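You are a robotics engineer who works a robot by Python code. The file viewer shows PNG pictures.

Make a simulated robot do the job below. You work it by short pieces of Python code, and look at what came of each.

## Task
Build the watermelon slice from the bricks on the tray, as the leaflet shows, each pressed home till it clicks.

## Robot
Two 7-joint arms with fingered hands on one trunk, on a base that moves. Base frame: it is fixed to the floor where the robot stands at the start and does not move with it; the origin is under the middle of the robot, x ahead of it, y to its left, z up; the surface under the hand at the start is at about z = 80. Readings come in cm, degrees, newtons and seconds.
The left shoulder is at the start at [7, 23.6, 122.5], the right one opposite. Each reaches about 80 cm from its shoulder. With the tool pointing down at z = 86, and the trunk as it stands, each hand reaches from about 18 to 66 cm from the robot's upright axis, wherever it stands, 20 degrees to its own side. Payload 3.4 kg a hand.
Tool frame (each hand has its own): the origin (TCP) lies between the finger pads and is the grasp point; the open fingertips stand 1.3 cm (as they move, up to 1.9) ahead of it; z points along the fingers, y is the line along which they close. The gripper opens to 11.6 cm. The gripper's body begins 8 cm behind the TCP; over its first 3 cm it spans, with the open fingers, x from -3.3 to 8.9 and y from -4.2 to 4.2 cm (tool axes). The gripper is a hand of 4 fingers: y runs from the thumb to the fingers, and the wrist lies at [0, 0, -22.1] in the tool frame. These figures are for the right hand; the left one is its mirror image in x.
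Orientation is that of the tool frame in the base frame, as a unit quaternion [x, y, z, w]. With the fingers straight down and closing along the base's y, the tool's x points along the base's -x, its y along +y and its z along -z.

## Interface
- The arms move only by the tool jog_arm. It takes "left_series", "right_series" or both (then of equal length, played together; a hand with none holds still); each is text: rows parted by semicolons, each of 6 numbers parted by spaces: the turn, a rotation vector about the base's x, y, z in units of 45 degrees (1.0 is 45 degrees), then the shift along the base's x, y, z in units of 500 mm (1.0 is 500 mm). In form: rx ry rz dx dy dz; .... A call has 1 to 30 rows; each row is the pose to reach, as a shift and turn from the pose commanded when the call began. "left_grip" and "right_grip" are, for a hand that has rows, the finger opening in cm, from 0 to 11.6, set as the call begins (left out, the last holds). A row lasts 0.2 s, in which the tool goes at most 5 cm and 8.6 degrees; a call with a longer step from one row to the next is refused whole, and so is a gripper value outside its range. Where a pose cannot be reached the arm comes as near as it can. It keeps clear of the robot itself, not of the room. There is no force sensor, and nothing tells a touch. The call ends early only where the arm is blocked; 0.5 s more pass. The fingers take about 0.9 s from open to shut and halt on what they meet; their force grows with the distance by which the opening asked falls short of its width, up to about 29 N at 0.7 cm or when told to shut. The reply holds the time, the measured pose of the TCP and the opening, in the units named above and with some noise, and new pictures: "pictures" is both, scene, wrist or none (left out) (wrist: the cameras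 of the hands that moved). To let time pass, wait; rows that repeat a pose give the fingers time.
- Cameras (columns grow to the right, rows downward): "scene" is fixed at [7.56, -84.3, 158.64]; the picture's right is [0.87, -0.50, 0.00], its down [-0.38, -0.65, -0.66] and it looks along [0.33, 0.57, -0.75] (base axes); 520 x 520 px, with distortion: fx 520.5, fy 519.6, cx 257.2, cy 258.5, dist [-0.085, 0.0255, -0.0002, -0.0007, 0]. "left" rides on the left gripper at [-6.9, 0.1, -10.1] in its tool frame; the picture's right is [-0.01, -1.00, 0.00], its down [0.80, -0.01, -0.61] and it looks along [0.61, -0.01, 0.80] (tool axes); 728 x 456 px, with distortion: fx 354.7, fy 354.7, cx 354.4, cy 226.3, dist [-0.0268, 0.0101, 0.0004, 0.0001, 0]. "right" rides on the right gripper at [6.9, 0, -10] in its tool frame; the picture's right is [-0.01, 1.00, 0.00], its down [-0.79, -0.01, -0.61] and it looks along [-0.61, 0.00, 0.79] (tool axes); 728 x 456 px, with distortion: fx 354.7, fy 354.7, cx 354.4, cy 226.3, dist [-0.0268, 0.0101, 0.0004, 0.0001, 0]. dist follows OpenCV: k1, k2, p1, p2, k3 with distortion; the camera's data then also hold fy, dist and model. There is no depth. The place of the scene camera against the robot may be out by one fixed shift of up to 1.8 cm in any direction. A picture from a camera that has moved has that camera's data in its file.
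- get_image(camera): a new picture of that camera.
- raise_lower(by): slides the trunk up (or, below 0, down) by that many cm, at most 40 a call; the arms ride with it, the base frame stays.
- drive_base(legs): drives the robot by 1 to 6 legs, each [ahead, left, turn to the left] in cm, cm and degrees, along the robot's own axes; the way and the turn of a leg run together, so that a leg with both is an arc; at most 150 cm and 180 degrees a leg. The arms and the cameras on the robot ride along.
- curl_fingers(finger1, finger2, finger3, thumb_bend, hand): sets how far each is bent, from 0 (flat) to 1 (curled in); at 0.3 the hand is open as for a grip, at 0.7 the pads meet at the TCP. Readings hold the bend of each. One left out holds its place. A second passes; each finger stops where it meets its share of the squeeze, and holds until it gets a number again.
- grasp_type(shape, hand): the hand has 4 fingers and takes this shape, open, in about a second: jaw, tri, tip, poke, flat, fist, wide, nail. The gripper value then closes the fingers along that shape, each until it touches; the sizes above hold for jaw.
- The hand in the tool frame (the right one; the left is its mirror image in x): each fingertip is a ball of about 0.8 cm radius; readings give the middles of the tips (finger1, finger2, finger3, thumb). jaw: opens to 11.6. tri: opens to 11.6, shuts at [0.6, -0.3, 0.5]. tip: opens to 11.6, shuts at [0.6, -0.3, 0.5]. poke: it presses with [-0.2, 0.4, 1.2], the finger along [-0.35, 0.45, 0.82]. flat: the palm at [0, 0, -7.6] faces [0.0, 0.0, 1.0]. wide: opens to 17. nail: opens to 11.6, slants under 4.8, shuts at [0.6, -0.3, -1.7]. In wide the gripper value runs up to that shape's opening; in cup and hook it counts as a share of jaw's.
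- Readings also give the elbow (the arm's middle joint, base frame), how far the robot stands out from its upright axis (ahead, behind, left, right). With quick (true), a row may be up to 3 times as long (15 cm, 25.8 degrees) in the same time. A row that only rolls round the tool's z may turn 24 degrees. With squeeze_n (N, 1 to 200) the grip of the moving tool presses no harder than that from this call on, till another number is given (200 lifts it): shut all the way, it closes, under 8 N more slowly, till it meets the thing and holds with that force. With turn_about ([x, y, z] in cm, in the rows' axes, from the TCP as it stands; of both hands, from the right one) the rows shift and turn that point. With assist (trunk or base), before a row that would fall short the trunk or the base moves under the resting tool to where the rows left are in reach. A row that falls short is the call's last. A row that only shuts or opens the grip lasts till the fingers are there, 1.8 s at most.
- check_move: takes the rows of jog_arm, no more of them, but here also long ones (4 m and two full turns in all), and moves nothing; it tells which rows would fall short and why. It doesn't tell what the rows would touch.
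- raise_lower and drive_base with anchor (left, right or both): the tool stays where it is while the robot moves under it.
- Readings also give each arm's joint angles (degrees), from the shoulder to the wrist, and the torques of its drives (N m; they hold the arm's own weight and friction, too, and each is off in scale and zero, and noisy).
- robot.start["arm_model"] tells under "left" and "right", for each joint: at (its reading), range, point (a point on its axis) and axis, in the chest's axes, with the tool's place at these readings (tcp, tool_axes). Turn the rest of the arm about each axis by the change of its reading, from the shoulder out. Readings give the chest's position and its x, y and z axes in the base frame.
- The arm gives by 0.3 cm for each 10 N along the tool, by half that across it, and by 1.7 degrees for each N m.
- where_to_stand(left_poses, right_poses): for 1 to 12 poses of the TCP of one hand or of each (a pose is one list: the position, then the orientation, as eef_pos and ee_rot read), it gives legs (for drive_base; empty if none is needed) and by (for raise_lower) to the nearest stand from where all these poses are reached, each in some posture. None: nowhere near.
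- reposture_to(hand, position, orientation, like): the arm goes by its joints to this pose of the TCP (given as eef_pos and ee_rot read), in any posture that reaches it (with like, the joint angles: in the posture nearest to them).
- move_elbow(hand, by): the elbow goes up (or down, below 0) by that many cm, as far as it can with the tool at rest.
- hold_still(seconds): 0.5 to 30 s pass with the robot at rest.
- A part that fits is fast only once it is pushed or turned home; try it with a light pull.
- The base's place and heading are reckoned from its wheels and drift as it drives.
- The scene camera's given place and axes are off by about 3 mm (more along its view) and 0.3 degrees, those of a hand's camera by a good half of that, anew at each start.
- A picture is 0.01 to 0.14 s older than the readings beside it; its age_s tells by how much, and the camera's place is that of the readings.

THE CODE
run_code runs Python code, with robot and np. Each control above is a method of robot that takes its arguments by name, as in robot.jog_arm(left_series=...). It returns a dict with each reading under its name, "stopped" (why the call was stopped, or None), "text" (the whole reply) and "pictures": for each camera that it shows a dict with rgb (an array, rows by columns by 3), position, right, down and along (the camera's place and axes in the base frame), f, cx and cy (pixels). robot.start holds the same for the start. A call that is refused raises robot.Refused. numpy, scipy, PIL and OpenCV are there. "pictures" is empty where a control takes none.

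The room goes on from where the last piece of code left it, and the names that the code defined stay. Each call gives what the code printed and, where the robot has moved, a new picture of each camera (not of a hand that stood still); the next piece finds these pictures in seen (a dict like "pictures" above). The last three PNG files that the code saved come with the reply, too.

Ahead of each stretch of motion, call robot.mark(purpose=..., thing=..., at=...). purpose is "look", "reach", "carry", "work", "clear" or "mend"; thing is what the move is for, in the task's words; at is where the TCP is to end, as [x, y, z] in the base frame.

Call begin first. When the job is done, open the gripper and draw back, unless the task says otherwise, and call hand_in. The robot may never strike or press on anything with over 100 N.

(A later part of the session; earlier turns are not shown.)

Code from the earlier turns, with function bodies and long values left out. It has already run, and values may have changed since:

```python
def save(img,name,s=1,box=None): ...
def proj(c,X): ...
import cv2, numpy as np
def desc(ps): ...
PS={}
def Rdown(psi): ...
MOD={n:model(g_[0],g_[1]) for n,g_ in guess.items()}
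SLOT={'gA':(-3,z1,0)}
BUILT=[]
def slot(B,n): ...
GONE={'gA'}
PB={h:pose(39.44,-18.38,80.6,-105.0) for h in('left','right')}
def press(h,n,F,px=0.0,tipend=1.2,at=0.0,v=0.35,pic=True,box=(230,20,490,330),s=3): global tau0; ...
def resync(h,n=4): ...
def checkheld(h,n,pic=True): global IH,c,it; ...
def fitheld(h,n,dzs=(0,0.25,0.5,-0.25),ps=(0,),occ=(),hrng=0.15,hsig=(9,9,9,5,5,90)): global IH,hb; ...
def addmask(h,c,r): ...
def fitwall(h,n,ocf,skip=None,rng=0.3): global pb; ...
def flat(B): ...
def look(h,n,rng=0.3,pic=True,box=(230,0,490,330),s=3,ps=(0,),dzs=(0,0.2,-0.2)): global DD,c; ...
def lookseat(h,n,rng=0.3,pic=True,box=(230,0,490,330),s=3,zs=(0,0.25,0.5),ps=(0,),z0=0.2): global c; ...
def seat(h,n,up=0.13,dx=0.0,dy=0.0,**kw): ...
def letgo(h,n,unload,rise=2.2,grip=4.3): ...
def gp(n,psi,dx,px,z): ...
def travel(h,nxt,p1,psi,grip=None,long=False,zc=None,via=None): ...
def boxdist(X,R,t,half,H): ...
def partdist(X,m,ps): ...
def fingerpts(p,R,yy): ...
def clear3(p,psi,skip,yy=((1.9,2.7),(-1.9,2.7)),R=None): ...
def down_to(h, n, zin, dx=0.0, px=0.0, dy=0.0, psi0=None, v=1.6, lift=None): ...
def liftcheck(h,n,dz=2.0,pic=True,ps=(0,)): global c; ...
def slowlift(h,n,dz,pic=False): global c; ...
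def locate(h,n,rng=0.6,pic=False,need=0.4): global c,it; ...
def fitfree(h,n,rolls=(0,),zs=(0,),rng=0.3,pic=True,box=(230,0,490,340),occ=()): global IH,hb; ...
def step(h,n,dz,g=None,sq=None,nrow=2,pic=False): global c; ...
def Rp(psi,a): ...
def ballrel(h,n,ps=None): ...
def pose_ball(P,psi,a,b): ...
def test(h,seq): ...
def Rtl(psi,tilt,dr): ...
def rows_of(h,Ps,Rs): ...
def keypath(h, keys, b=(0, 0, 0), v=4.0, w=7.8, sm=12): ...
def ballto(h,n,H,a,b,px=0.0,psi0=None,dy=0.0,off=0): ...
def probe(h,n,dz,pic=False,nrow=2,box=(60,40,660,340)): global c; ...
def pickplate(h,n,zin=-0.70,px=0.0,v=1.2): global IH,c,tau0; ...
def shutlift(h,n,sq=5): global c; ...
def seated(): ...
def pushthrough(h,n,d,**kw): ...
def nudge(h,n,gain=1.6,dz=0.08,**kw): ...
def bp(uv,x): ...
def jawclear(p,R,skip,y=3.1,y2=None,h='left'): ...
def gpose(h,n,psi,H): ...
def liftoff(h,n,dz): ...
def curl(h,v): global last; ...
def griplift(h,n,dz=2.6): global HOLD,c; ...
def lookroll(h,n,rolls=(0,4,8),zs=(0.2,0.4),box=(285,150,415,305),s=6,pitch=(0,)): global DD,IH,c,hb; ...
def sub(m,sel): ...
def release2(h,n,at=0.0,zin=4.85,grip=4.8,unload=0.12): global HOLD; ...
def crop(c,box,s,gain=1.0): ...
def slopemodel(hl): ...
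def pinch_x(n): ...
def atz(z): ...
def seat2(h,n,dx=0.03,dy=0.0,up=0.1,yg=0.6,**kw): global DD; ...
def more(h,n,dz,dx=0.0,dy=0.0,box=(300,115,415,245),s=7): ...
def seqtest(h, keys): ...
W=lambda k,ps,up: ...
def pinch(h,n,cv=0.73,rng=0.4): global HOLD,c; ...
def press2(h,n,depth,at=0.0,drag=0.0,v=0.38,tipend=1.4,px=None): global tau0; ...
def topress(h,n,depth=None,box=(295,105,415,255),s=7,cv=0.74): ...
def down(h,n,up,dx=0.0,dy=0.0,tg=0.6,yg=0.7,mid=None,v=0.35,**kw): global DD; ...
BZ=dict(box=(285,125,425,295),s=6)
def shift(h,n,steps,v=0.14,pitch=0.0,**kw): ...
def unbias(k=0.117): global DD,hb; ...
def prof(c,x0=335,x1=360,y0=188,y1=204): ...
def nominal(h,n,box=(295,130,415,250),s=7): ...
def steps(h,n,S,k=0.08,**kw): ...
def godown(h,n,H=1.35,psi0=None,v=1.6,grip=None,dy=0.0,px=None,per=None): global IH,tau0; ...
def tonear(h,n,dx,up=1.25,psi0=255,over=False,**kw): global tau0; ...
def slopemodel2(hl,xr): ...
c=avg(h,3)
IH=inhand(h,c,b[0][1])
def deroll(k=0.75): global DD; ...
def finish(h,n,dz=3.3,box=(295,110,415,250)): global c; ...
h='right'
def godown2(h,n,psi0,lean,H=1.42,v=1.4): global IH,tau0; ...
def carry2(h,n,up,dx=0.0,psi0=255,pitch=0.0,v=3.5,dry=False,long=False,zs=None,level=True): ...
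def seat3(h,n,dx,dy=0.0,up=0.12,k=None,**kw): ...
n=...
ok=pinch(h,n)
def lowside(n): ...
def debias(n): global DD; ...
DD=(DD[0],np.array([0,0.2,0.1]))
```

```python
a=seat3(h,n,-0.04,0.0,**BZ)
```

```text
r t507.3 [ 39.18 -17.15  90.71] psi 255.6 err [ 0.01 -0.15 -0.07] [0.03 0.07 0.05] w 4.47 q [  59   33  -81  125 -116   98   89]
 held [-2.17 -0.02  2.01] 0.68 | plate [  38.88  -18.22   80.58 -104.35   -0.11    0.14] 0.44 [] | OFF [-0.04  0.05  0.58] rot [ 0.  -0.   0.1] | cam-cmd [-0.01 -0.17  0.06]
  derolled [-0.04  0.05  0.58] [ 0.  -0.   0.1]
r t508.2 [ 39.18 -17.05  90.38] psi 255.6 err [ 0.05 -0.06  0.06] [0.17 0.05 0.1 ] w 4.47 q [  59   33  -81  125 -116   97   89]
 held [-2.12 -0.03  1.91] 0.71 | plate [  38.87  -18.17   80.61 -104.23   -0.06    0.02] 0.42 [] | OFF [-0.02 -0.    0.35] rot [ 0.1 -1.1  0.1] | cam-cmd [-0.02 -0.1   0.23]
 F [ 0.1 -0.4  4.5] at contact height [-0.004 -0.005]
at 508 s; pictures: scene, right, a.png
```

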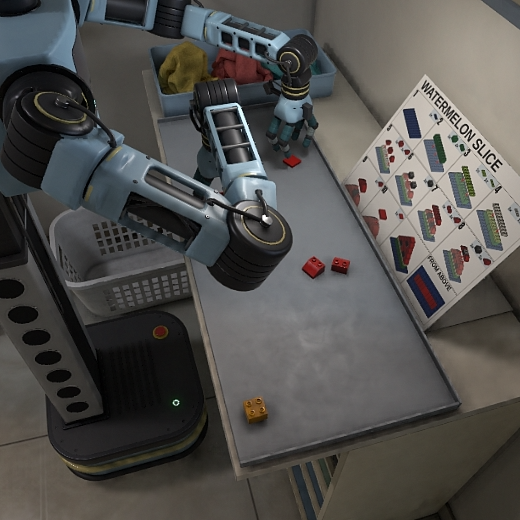

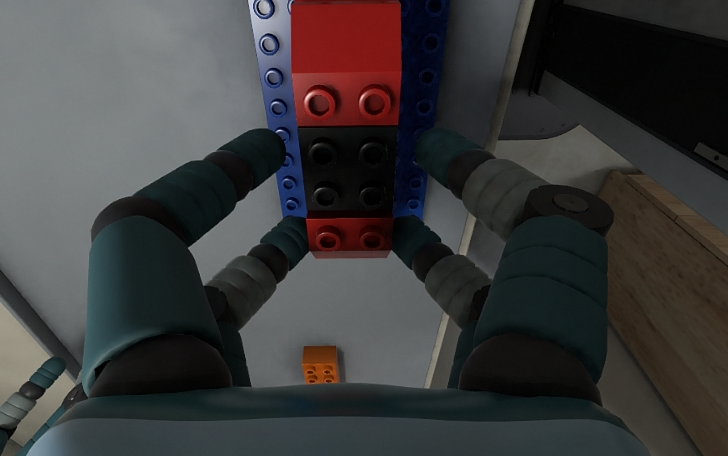

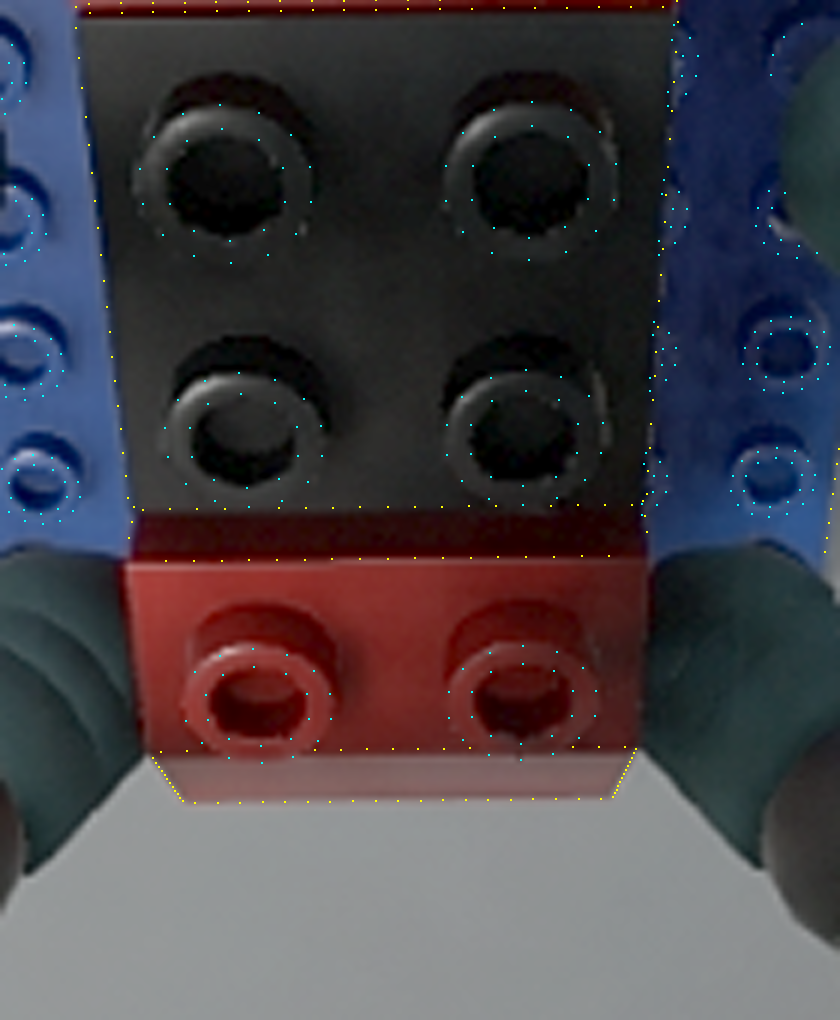

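```python
def topress(h,n,depth=None,box=(295,105,415,255),s=7,cv=0.74,at=None,drag=None):
    sl=MOD[n]['kind']=='slope';sg=(1 if SLOT[n][2]==0 else -1) if sl else 0
    near=np.sign((c['position']-slot(PB[h],n)[1])@PB[h][0][:,0])
    if at is None: at=-0.45*sg if sl else 0.12*near;drag=0.3*sg if sl else 0.08*near
    depth=depth or(1.15 if sl else 0.95)
    release2(h,n,at=at);curl(h,cv)
    lookroll(h,n,rolls=(0,),zs=(0.25,0.4),box=box,s=s)
    a=atz(0.38);print('  before press',a)
    if np.abs(a).max()>0.075 or np.abs(DD[1]).max()>3.5: print('NOT PRESSED');return
    press2(h,n,depth,at,drag)
    lookroll(h,n,rolls=(0,),zs=(-0.05,0.12,0.3),pitch=(0,2.5,-2.5),box=box,s=s)
topress(h,n,depth=1.2,at=0.5,drag=0.08)
```

```text
r t510.9 [ 38.99 -17.36  93.49] psi 255.6 err [-0.09 -0.08  0.16] [-0.07  0.09  0.1 ] w 4.82 q [  61   33  -78  127 -112  101   90]
  curl 0.74 [[-1.96, 1.22, 0.25], [-1.87, -1.23, 0.27]] None
   0.66 [array([-0.08, -0.01,  0.32]), array([-0.2 , -0.18, -0.04])]
   0.66 [array([-0.08, -0.01,  0.32]), array([-0.1 , -0.19, -0.1 ])]
  in tool [-2.46 -0.02  4.85] plate 0.45 cam-cmd [-0.06 -0.03  0.11]
  before press [-0.036 -0.01 ]
r t514.3 [ 39.22 -17.6   91.82] psi 255.8 err [ 0.14 -0.21  1.09] [ 0.83 -0.51  0.26] w 5.04 q [  60   34  -79  126 -115   98   89]
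 F [ 0.3  0.6 27.9] [[-1.91, 0.66, 0.1], [-1.92, -0.6, 0.06]] None
   0.69 [array([-0.01,  0.02, -0.05]), array([ 0.83, -1.37, -0.02])]
   0.69 [array([-0.  ,  0.01, -0.04]), array([ 0.64, -1.33,  0.05])]
   0.69 [array([-0.07,  0.01, -0.03]), array([0.54, 0.14, 0.12])]
  in tool [-2.44  0.08  3.67] plate 0.45 cam-cmd [-0.   -0.15  1.18]
at 514 s; pictures: scene, right, a.png
```

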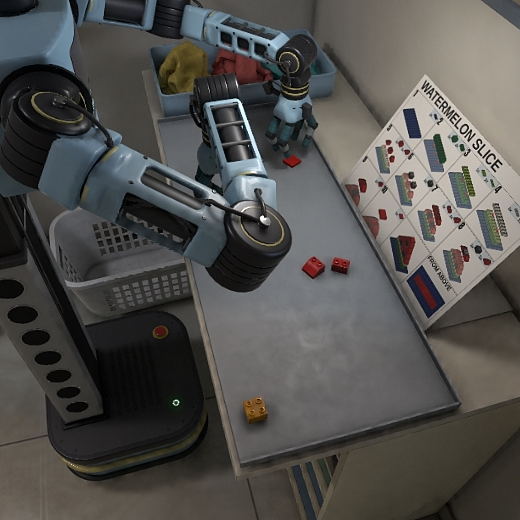

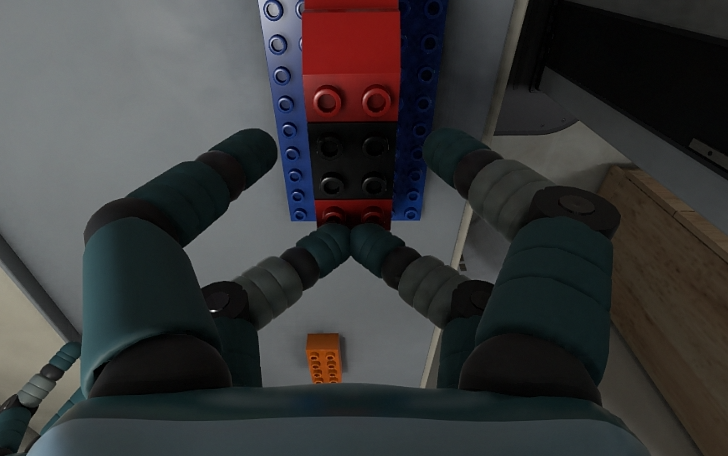

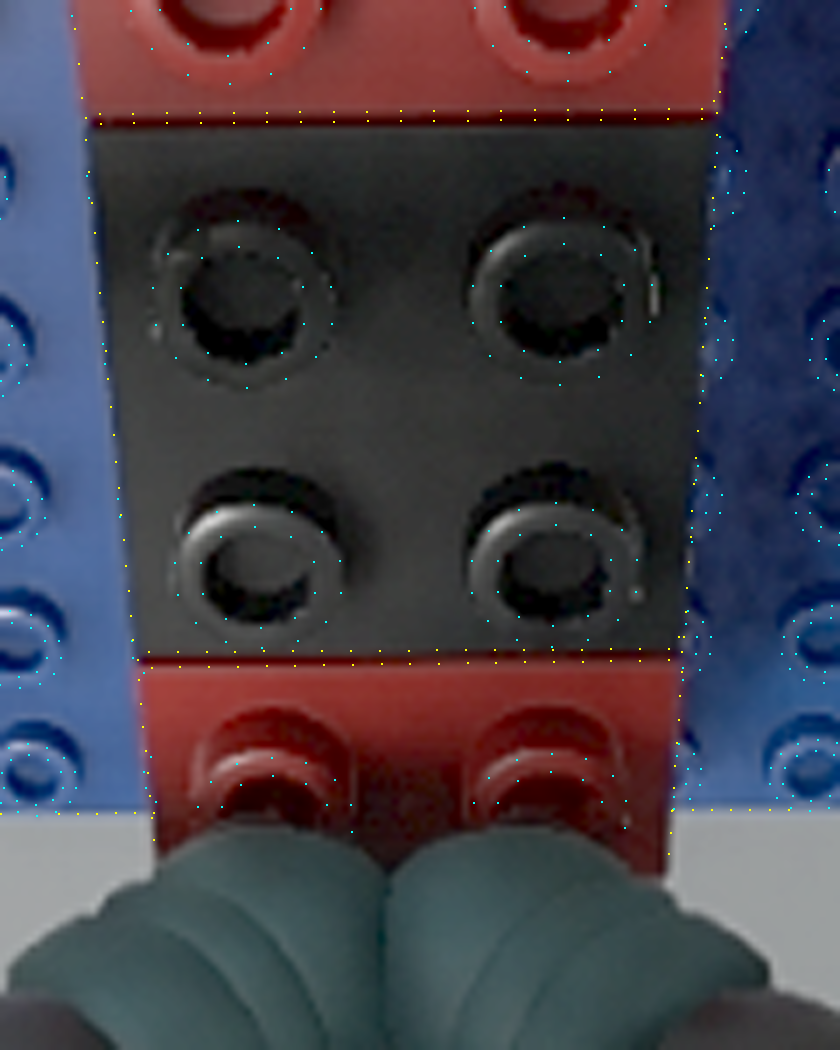

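```python
more(h,n,0.1,-0.22,0.0,box=(295,105,415,255))
ok=finish(h,n,dz=3.6);lookroll(h,n,rolls=(0,),zs=(-0.05,0.1),pitch=(0,2,-2),box=(295,110,415,250),s=7)
```

```text
r t515.2 [ 39.2  -17.4   91.68] psi 255.6 err [ 0.06 -0.22  1.05] [ 0.67 -0.49  0.1 ] w 5.04 q [  60   34  -79  126 -115   98   89]
 F [ 0.2 -4.2 32.4] [[-1.93, 0.62, 0.04], [-1.88, -0.66, 0.04]] None
   0.7 [array([-0.07, -0.06, -0.07]), array([-1.49, -0.21,  0.95])]
   0.68 [array([-0.21, -0.07,  0.01]), array([-1.92,  3.45,  1.09])]
   0.68 [array([-0.22, -0.07,  0.03]), array([-1.99,  3.77,  1.12])]
  in tool [-2.47  0.16  3.61] plate 0.46 cam-cmd [-0.06 -0.29  1.17]
 level fit [(0.62, array([-0.001, -0.006,  0.081])), (0.62, array([-0.001, -0.006,  0.081]))]
CHECK 0.46
   0.62 [array([ 0.  , -0.02,  0.04]), array([-0.14, -0.7 , -0.07])]
   0.62 [array([ 0.01, -0.02,  0.04]), array([-0.18, -0.74, -0.08])]
   0.61 [array([ 0.01, -0.02,  0.04]), array([-0.16, -0.72, -0.04])]
  in tool [-2.21  0.06  6.01] plate 0.46 cam-cmd [-0.05 -0.07  0.08]
at 516 s; pictures: scene, right, b.png, a.png
```

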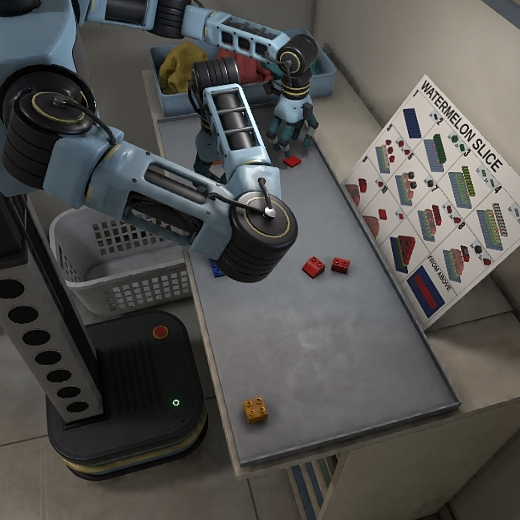

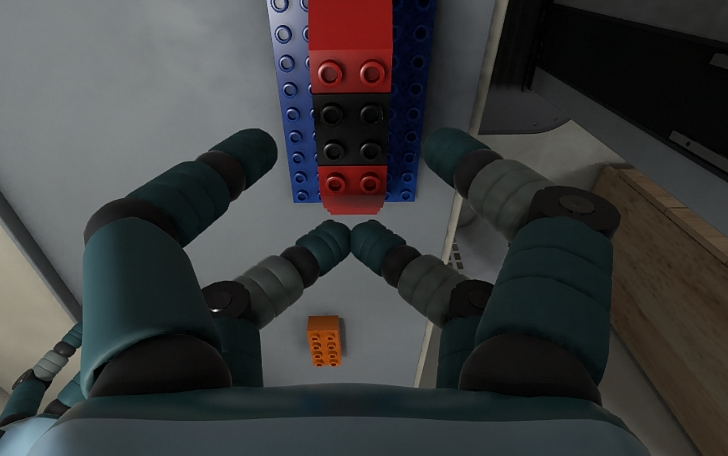

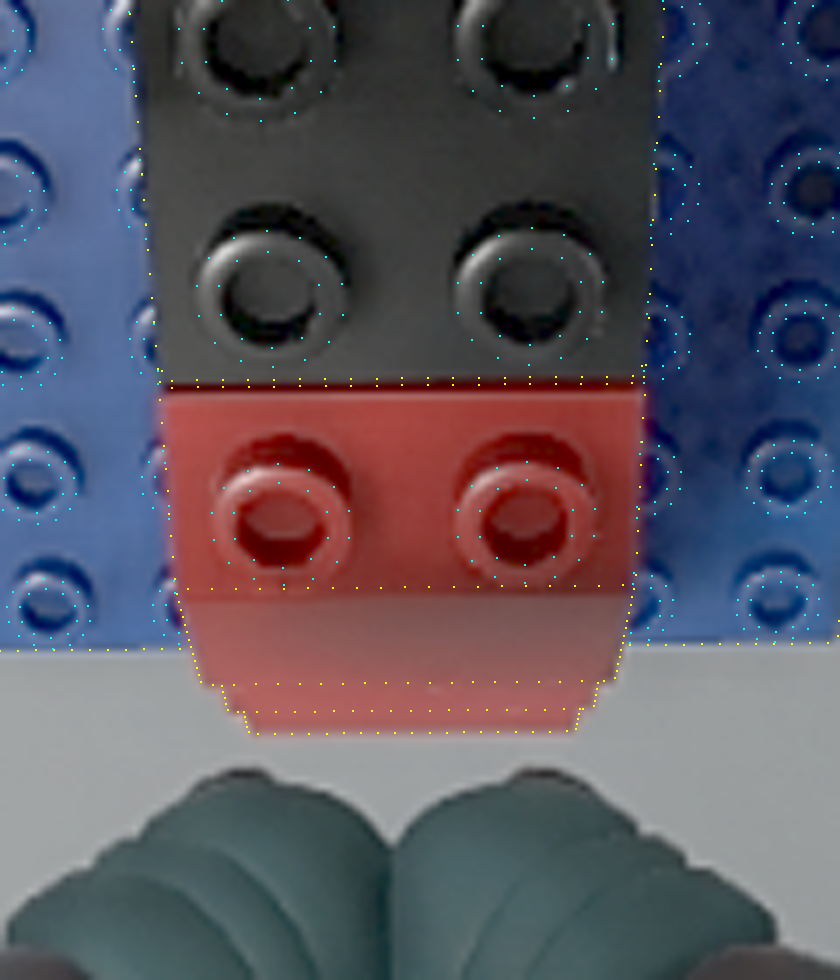

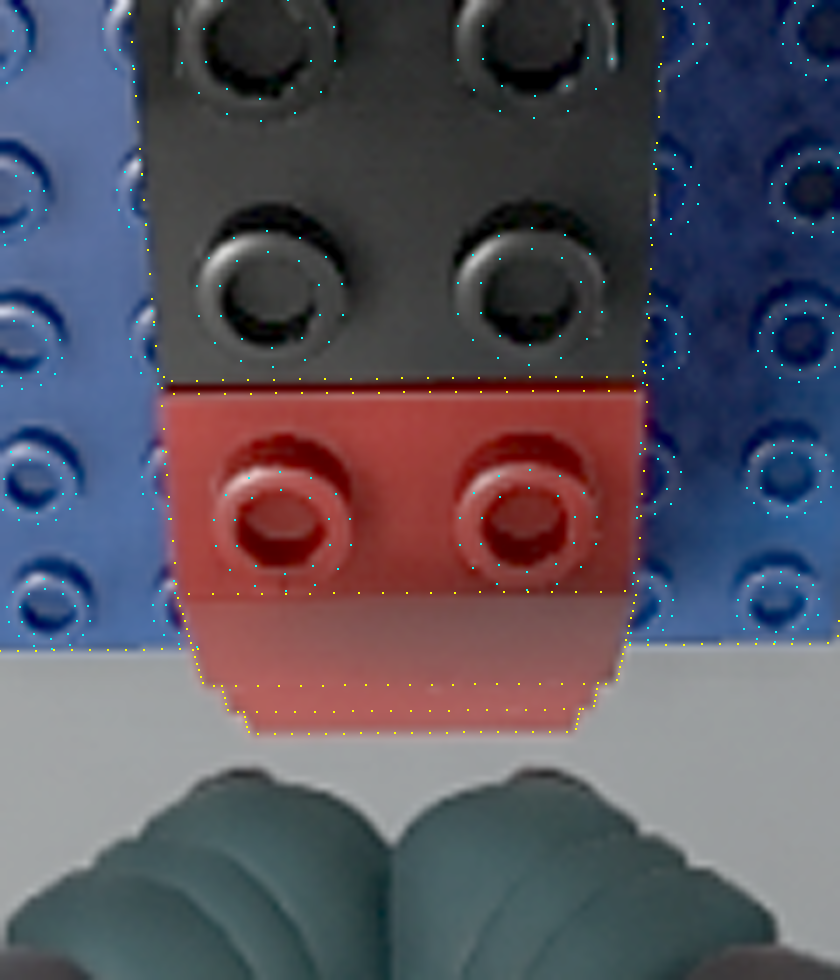

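```python
BUILT.append('s6');GONE.add('s6')
n='s3';travel(h,n,gpose(h,n,190,4.6),190,grip=4.3,zc=95.5)
for k in('s4','s3'):
    try: locate(h,k,rng=0.8,need=0.3)
    except Exception as e: print(k,e)
godown(h,n,H=1.38);ok=pinch(h,n);IHp=IH
if ok: tonear(h,n,0.0,up=1.2);deroll()
```

```text
r t519.0 [ 47.97 -35.38  85.56] psi 190.1 err [-0.14 -0.29 -0.12] [-0.   0.   0.1] w 4.2 q [  53   51  -70  104 -115   86  117]
s4 [ 55.09 -36.41  80.48  40.22] 0.75 in tool [-6.79 -2.27  5.21] cam-cmd [-0.11 -0.29  0.02]
s3 [  49.74  -34.52   80.54 -169.67] 0.8 in tool [-1.86  0.54  5.15] cam-cmd [-0.11 -0.29  0.02]
 clear [(4.9, 's4'), (1.7, 's4'), (4.7, 'B'), (5.4, 's4')]
r t520.0 [ 48.39 -34.87  82.47] psi 190.1 err [ 0.12 -0.35  0.06] [-0.01 -0.1  -0.02] w 4.2 q [  51   48  -72  100 -118   82  116]
s3 [  49.68  -34.48   80.53 -169.69] 0.69 in tool [-1.5   0.07  1.94] cam-cmd [-0.06 -0.29  0.07]
  [[-0.45, -2.89, 1.42], [-0.39, 2.93, 1.48]]
  curl 0.73 [[-1.91, 2.18, 0.63], [-1.85, -2.2, 0.61]] None
 held [  49.76  -34.54   80.52 -170.29    2.2     0.51] 0.75 in tool [-1.56 -0.    1.99] [-179.6   -2.1    0.4]
r t524.1 [ 38.24 -21.37  93.47] psi 256.2 err [ 0.14 -0.26  0.12] [0.   0.   0.03] w 4.5 q [  60   42  -76  132 -111   99   86]
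 held [-1.51  0.01  1.94] 0.73 | plate [  38.84  -18.15   80.49 -104.31   -0.06    0.16] 0.52 [] | OFF [0.09 0.08 1.33] rot [0.  0.3 0.4] | cam-cmd [ 0.03 -0.15  0.02]
  derolled [0.09 0.08 1.33] [ 0.  -0.6  0.4]
at 524 s; pictures: scene, right, a.png
```

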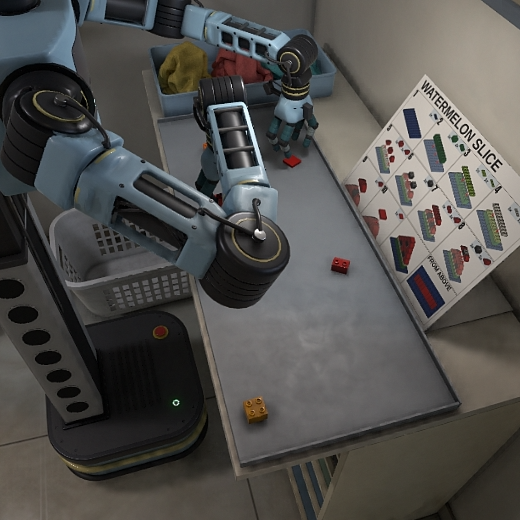

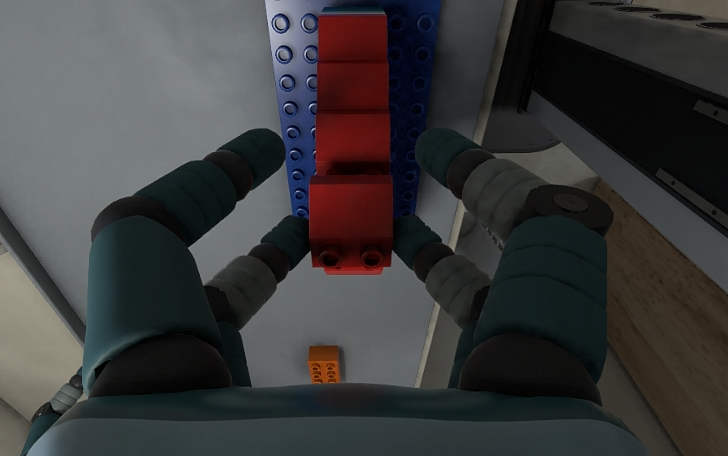

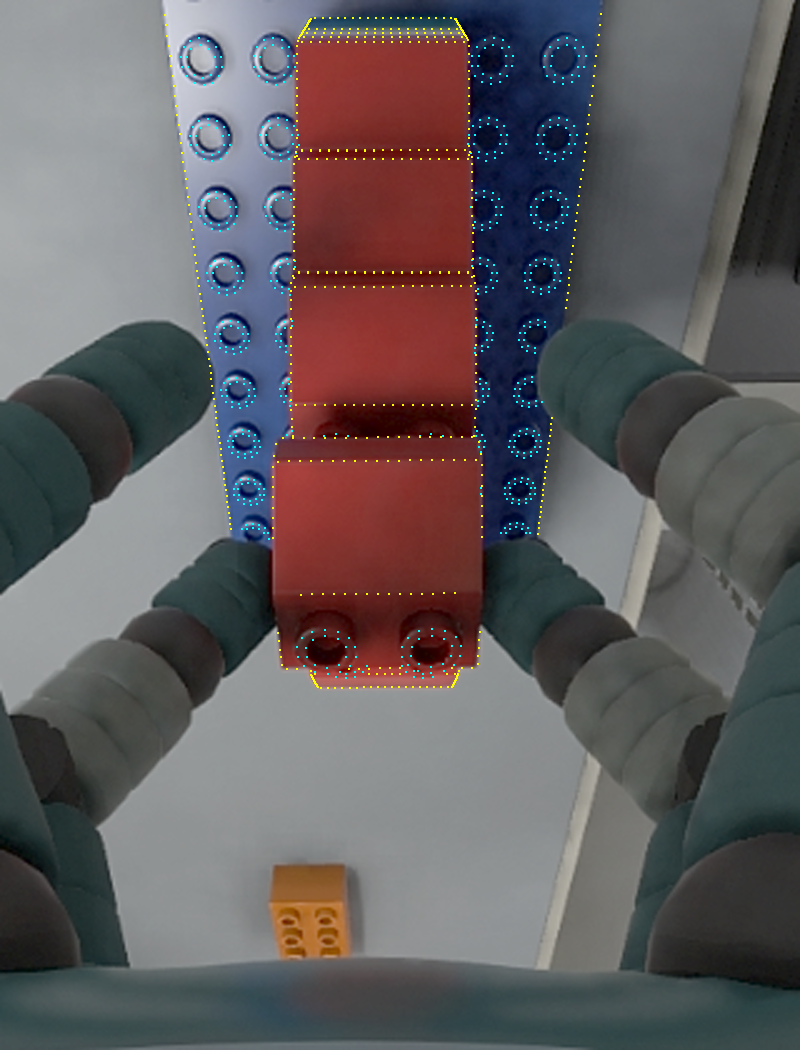

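```python
down(h,n,0.66,dx=-0.02,tg=0.4,yg=0.7,pic=False);debias(n);deroll()
a=seat3(h,n,-0.025,0.0,**BZ)
```

```text
r t525.0 [ 38.23 -21.25  92.73] psi 256.1 err [ 0.19 -0.26  0.06] [-0.13  0.12  0.21] w 4.5 q [  60   42  -77  132 -112   98   86]
 held [-1.5   0.01  1.94] 0.76 | plate [  38.91  -18.25   80.52 -104.27   -0.16    0.19] 0.49 [] | OFF [ 0.02 -0.05  0.67] rot [-0.2  0.2  0.3] | cam-cmd [ 0.05 -0.24  0.06]
 F [0.5 0.2 0.9]
  derolled [ 0.02 -0.05  0.67] [-0.  -0.7  0.2]
r t525.8 [ 38.27 -21.07  92.32] psi 255.6 err [ 0.18 -0.1   0.2 ] [ 0.05 -0.1  -0.16] w 4.5 q [  59   43  -78  131 -113   97   86]
 held [-1.44  0.    1.83] 0.67 | plate [  38.81  -18.22   80.55 -104.24   -0.19    0.24] 0.51 [] | OFF [-0.    0.02  0.35] rot [ 0.2 -2.   0.1] | cam-cmd [-0.05 -0.17  0.2 ]
 F [0.8 0.3 4. ] at contact height [0.015 0.017]
at 526 s; pictures: scene, right, a.png
```

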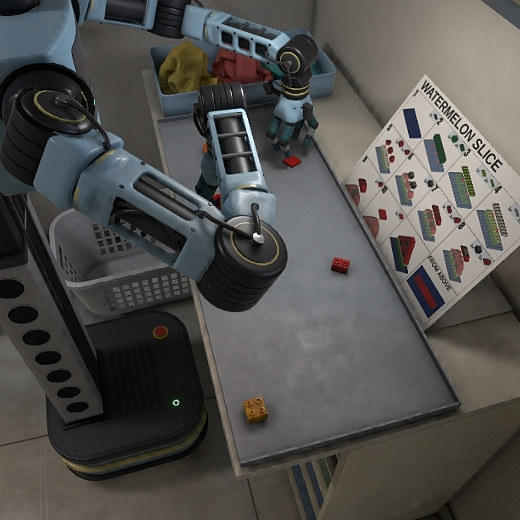

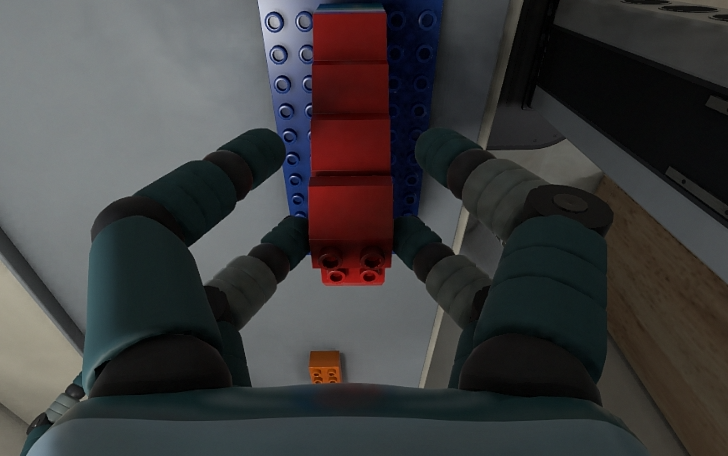

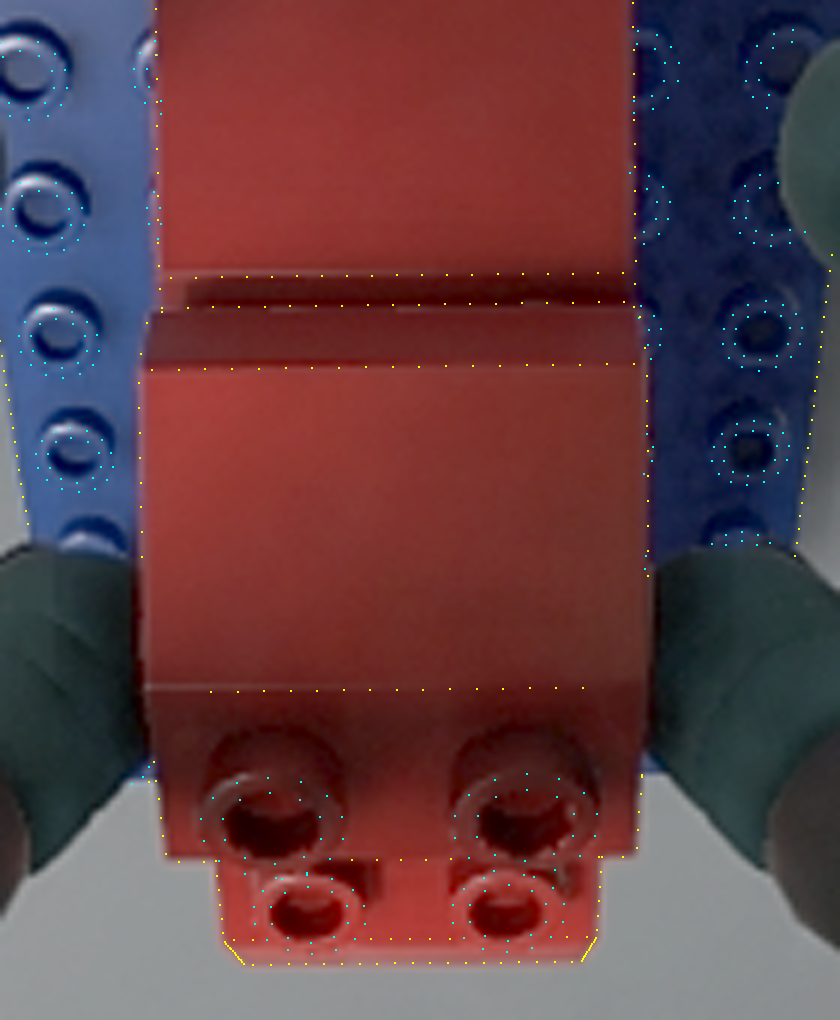

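```python
topress(h,n,depth=1.15);o=nominal(h,n,box=(295,110,415,240))
```

```text
r t528.4 [ 38.15 -21.11  95.29] psi 255.6 err [ 0.07 -0.15  0.07] [-0.04 -0.32 -0.16] w 4.8 q [  62   42  -74  133 -109  101   88]
  curl 0.74 [[-1.86, 1.02, 0.31], [-1.88, -1.13, 0.3]] None
   0.78 [array([-0.03,  0.01,  0.35]), array([ 0.06, -0.89,  0.13])]
   0.78 [array([-0.03,  0.01,  0.36]), array([ 0.11, -0.88,  0.12])]
  in tool [-1.52 -0.    4.77] plate 0.49 cam-cmd [ 0.01 -0.24  0.06]
  before press [-0.015  0.005]
r t531.4 [ 38.16 -21.35  93.72] psi 255.6 err [ 0.13 -0.14  1.  ] [ 0.7  -0.9  -0.16] w 5.0 q [  60   43  -76  132 -112   98   86]
 F [ 1.   3.1 27.3] [[-1.9, 0.56, 0.12], [-1.92, -0.54, 0.09]] None
   0.86 [array([-0.  , -0.01,  0.07]), array([-0.28,  1.72,  0.42])]
   0.86 [array([-0.  , -0.  ,  0.08]), array([-0.15,  1.69,  0.36])]
   0.86 [array([-0.  , -0.01,  0.08]), array([-0.27,  1.7 ,  0.42])]
  in tool [-1.51  0.03  3.54] plate 0.49 cam-cmd [ 0.19 -0.    1.07]
 level fit [(0.88, array([0.001, 0.002, 0.025])), (0.88, array([0.001, 0.002, 0.025]))]
at 531 s; pictures: scene, right, a.png, b.png
```

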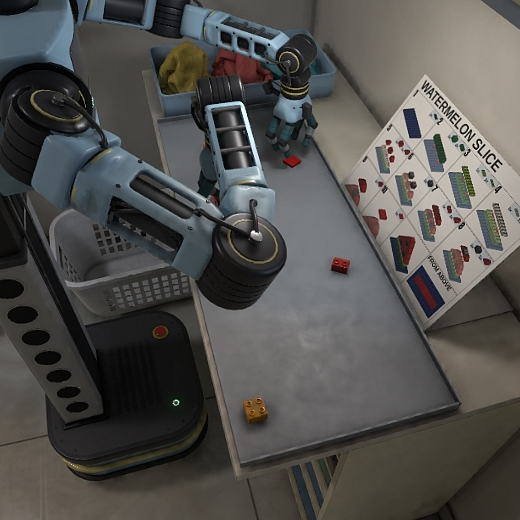

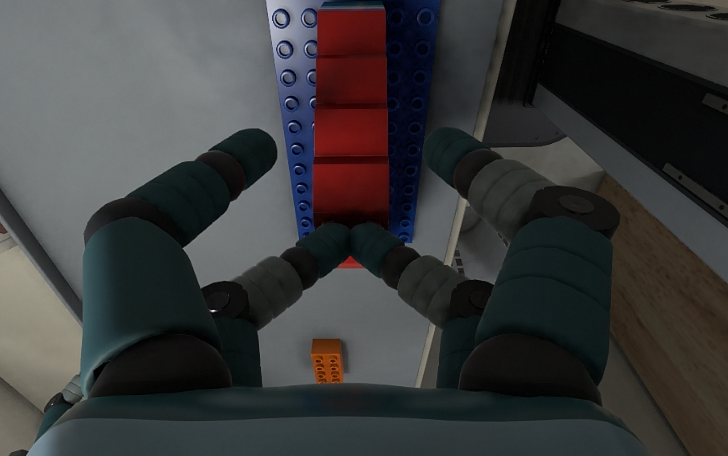

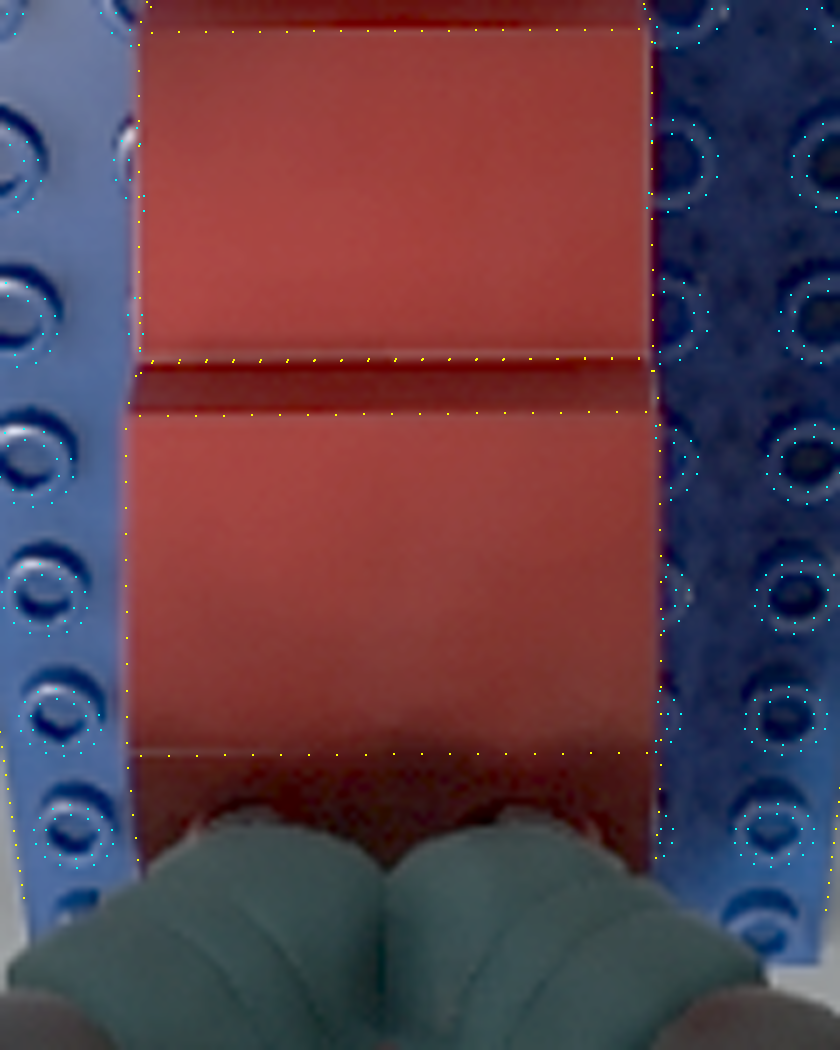

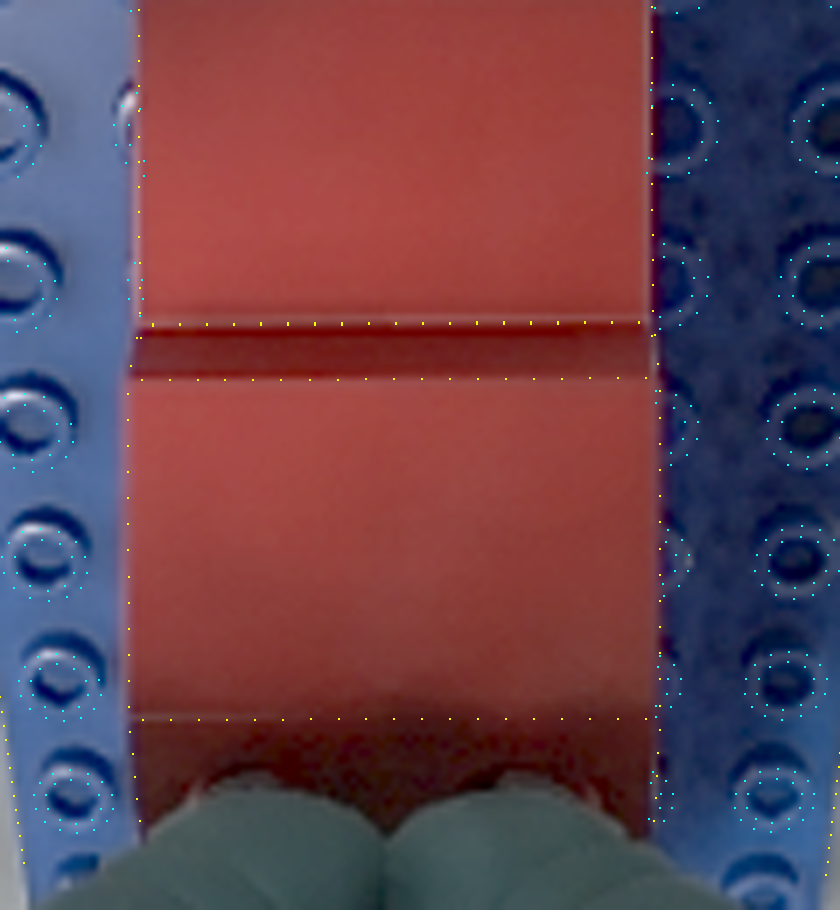

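```python
ok=finish(h,n);lookroll(h,n,rolls=(0,),zs=(-0.05,0.1),pitch=(0,2,-2),box=(295,110,415,250),s=7)
```

```text
level fit [(0.74, array([ 0.002,  0.005, -0.001])), (0.73, array([ 0.002,  0.005, -0.001]))]
HOME 0.51
   0.77 [array([-0.03, -0.  ,  0.03]), array([-0.32,  2.23, -0.09])]
   0.76 [array([-0.  ,  0.01,  0.04]), array([-0.13,  1.66, -0.3 ])]
   0.76 [array([-0.01,  0.  ,  0.03]), array([-0.2 ,  1.81, -0.26])]
  in tool [-1.88 -0.04  5.85] plate 0.51 cam-cmd [-0.14 -0.24  0.01]
at 532 s; pictures: scene, right, b.png, a.png
```

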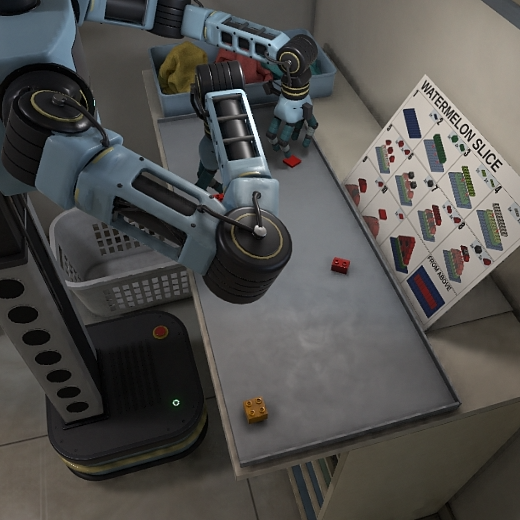

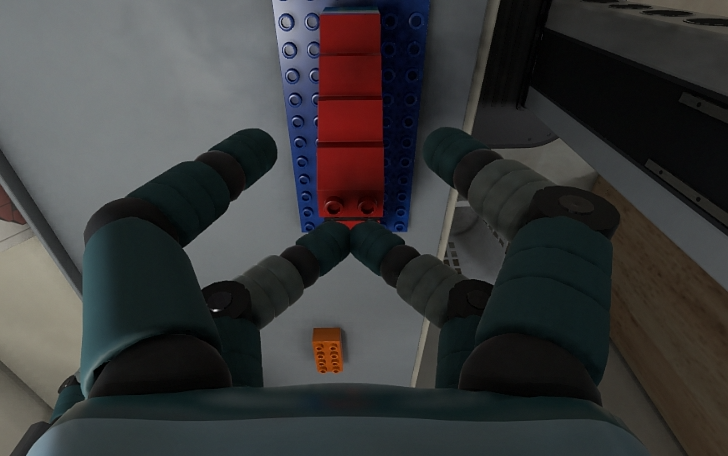

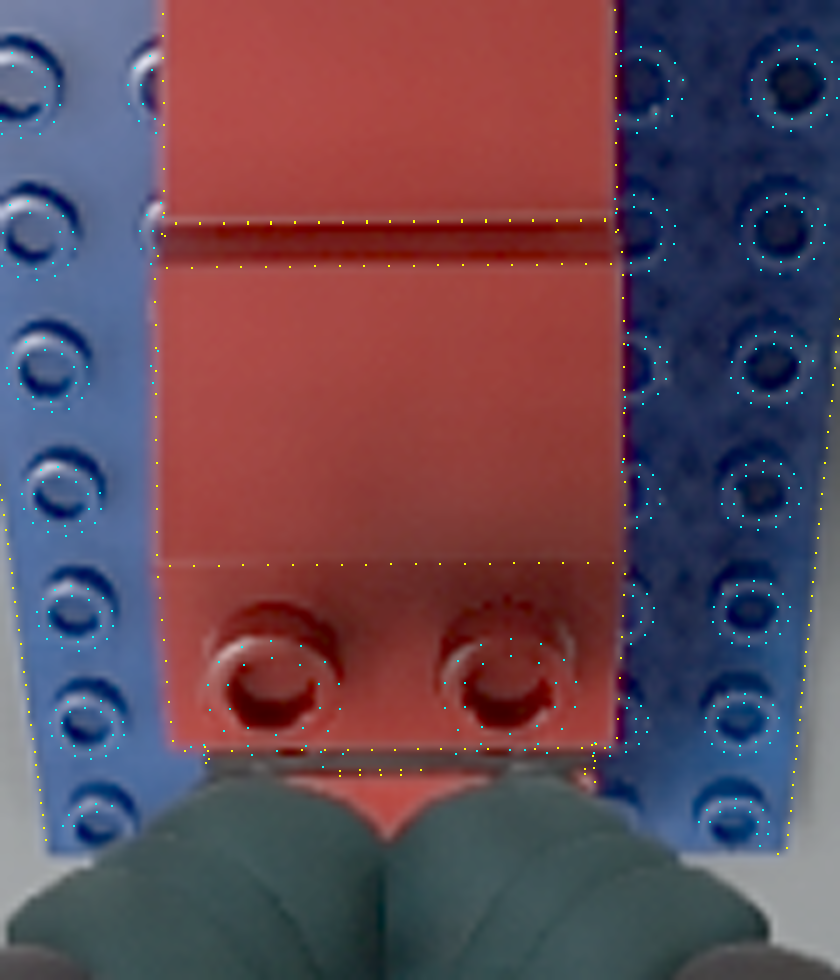

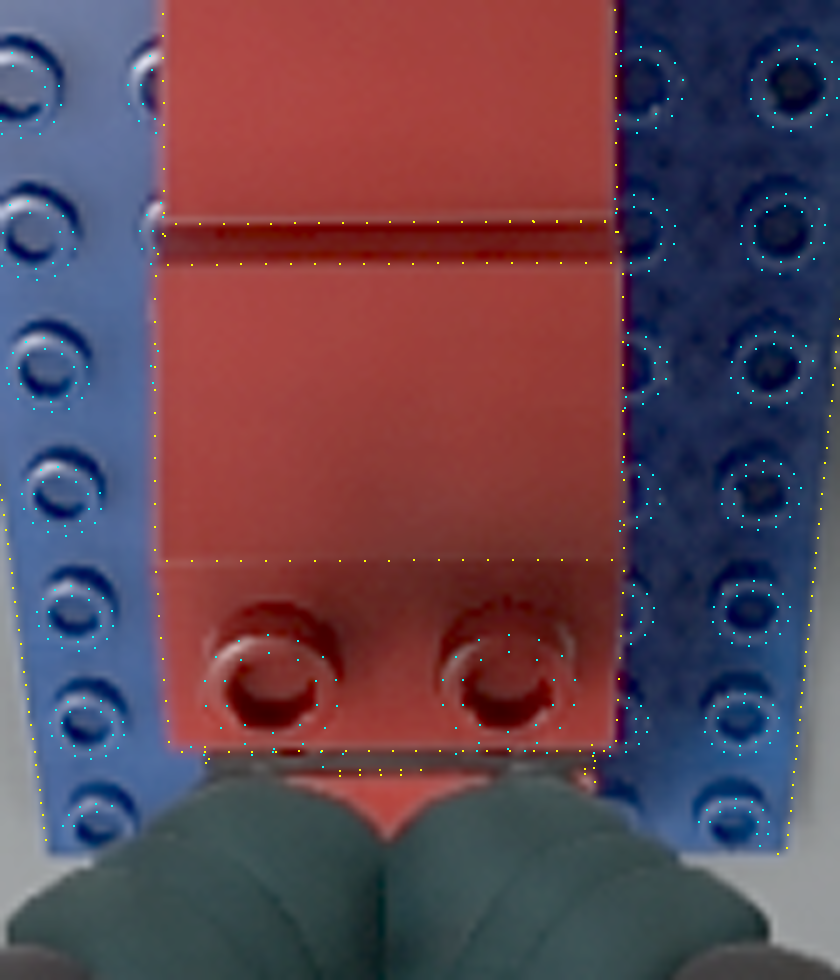

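```python
n='s4';travel(h,n,gpose(h,n,220.2,4.6),220.2,grip=4.3,zc=97.3);locate(h,n,rng=0.8,need=0.3)
godown(h,n,H=1.38);ok=pinch(h,n);IHp=IH
if ok: tonear(h,n,-0.75,up=1.4,over=True);deroll()
```

```text
r t534.8 [ 53.41 -38.26  85.52] psi 220.2 err [-0.   -0.43 -0.16] [ 0.04 -0.11  0.04] w 4.2 q [  58   44  -70   88 -113   85   77]
s4 [ 54.92 -36.25  80.46  40.56] 0.79 in tool [-2.46  0.42  5.15] cam-cmd [-0.11 -0.34 -0.08]
 clear [(9.5, 'leaflet'), (5.3, 'leaflet'), (10.0, 'B'), (7.1, 'leaflet')]
r t535.9 [ 53.26 -37.67  82.37] psi 220.2 err [-0.1  -0.32 -0.04] [-0.05 -0.27 -0.24] w 4.2 q [  55   42  -72   85 -115   81   77]
s4 [ 54.98 -36.28  80.55  40.46] 0.74 in tool [-2.22 -0.08  1.92] cam-cmd [-0.12 -0.31  0.05]
  [[-0.36, 3.0, 1.38], [-0.34, -2.82, 1.44]]
  curl 0.73 [[-1.88, 2.22, 0.5], [-1.93, -2.19, 0.44]] None
 held [ 54.94 -36.27  80.56  40.68   0.13   0.03] 0.67 in tool [-2.21 -0.02  1.93] [-179.9   -0.3  179.6]
r t539.6 [ 38.8  -18.13  93.58] psi 255.0 err [-0.1  -0.3   0.14] [-0.27 -0.21 -0.23] w 4.44 q [  62   35  -78  129 -111  100   91]
 held [-2.24 -0.03  1.98] 0.73 | plate [  38.72  -18.28   80.69 -104.18   -0.28    0.17] 0.49 [] | OFF [-0.61 -0.03  1.4 ] rot [ 0.3 -0.1 -0.3] | cam-cmd [-0.3  -0.38  0.23]
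  derolled [-0.61 -0.04  1.4 ] [ 0.1 -0.1 -0.1]
at 540 s; pictures: scene, right, a.png
```

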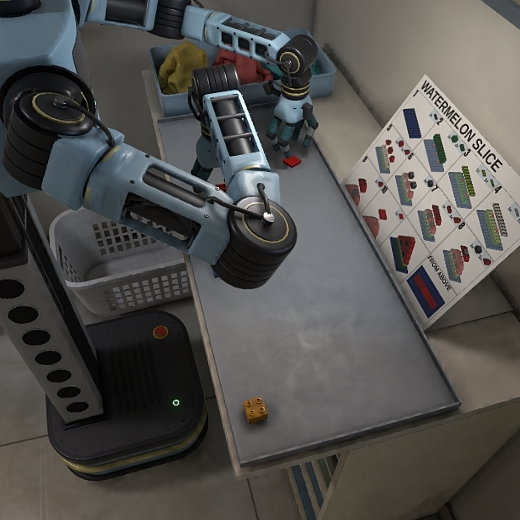

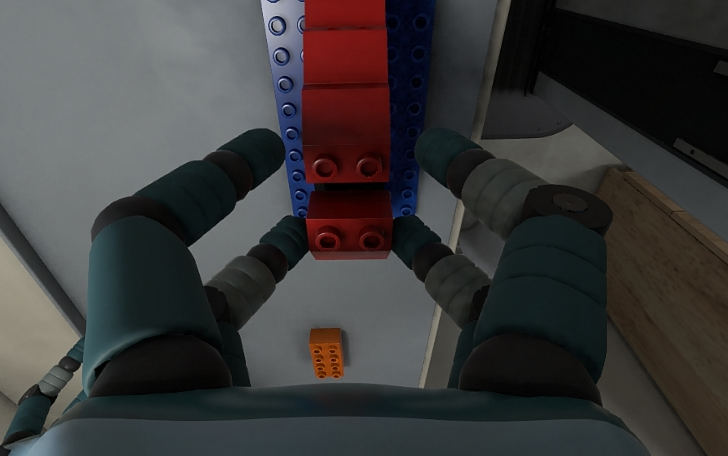

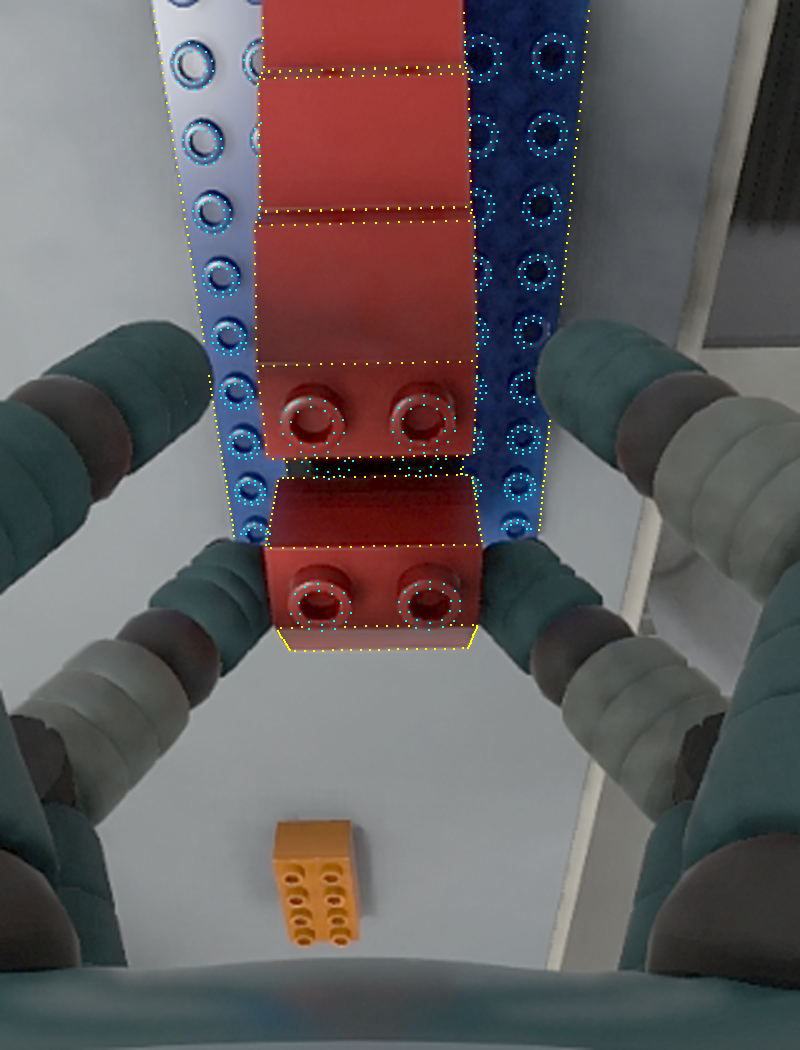

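```python
down(h,n,0.68,dx=-0.05,tg=0.5,yg=0.8,mid=1.05,pic=False);deroll()
a=seat3(h,n,-0.035,0.0,**BZ)
```

```text
r t540.6 [ 38.79 -18.65  92.71] psi 255.5 err [-0.01 -0.25 -0.01] [-0.24 -0.16  0.08] w 4.44 q [  61   36  -79  129 -112   99   90]
 held [-2.21 -0.03  1.94] 0.71 | plate [  38.87  -18.2    80.63 -104.2    -0.19    0.23] 0.52 [] | OFF [-0.11  0.05  0.66] rot [ 0.2 -0.2  0.2] | cam-cmd [-0.09 -0.24  0.11]
 F [ 1.4 -0.   0. ]
  derolled [-0.11  0.05  0.66] [ 0.  -0.2  0.3]
r t541.5 [ 38.78 -18.67  92.36] psi 255.0 err [ 0.05 -0.21  0.18] [ 0.21 -0.47 -0.14] w 4.44 q [  60   37  -79  129 -113   98   90]
 held [-2.18 -0.04  1.82] 0.7 | plate [  38.79  -18.18   80.51 -104.29   -0.21    0.13] 0.53 [] | OFF [-0.11  0.04  0.43] rot [-0.1 -0.2 -0.3] | cam-cmd [-0.11 -0.14  0.16]
 F [1.1 0.5 4.3] at contact height [-0.155  0.041]
at 542 s; pictures: scene, right, a.png
```

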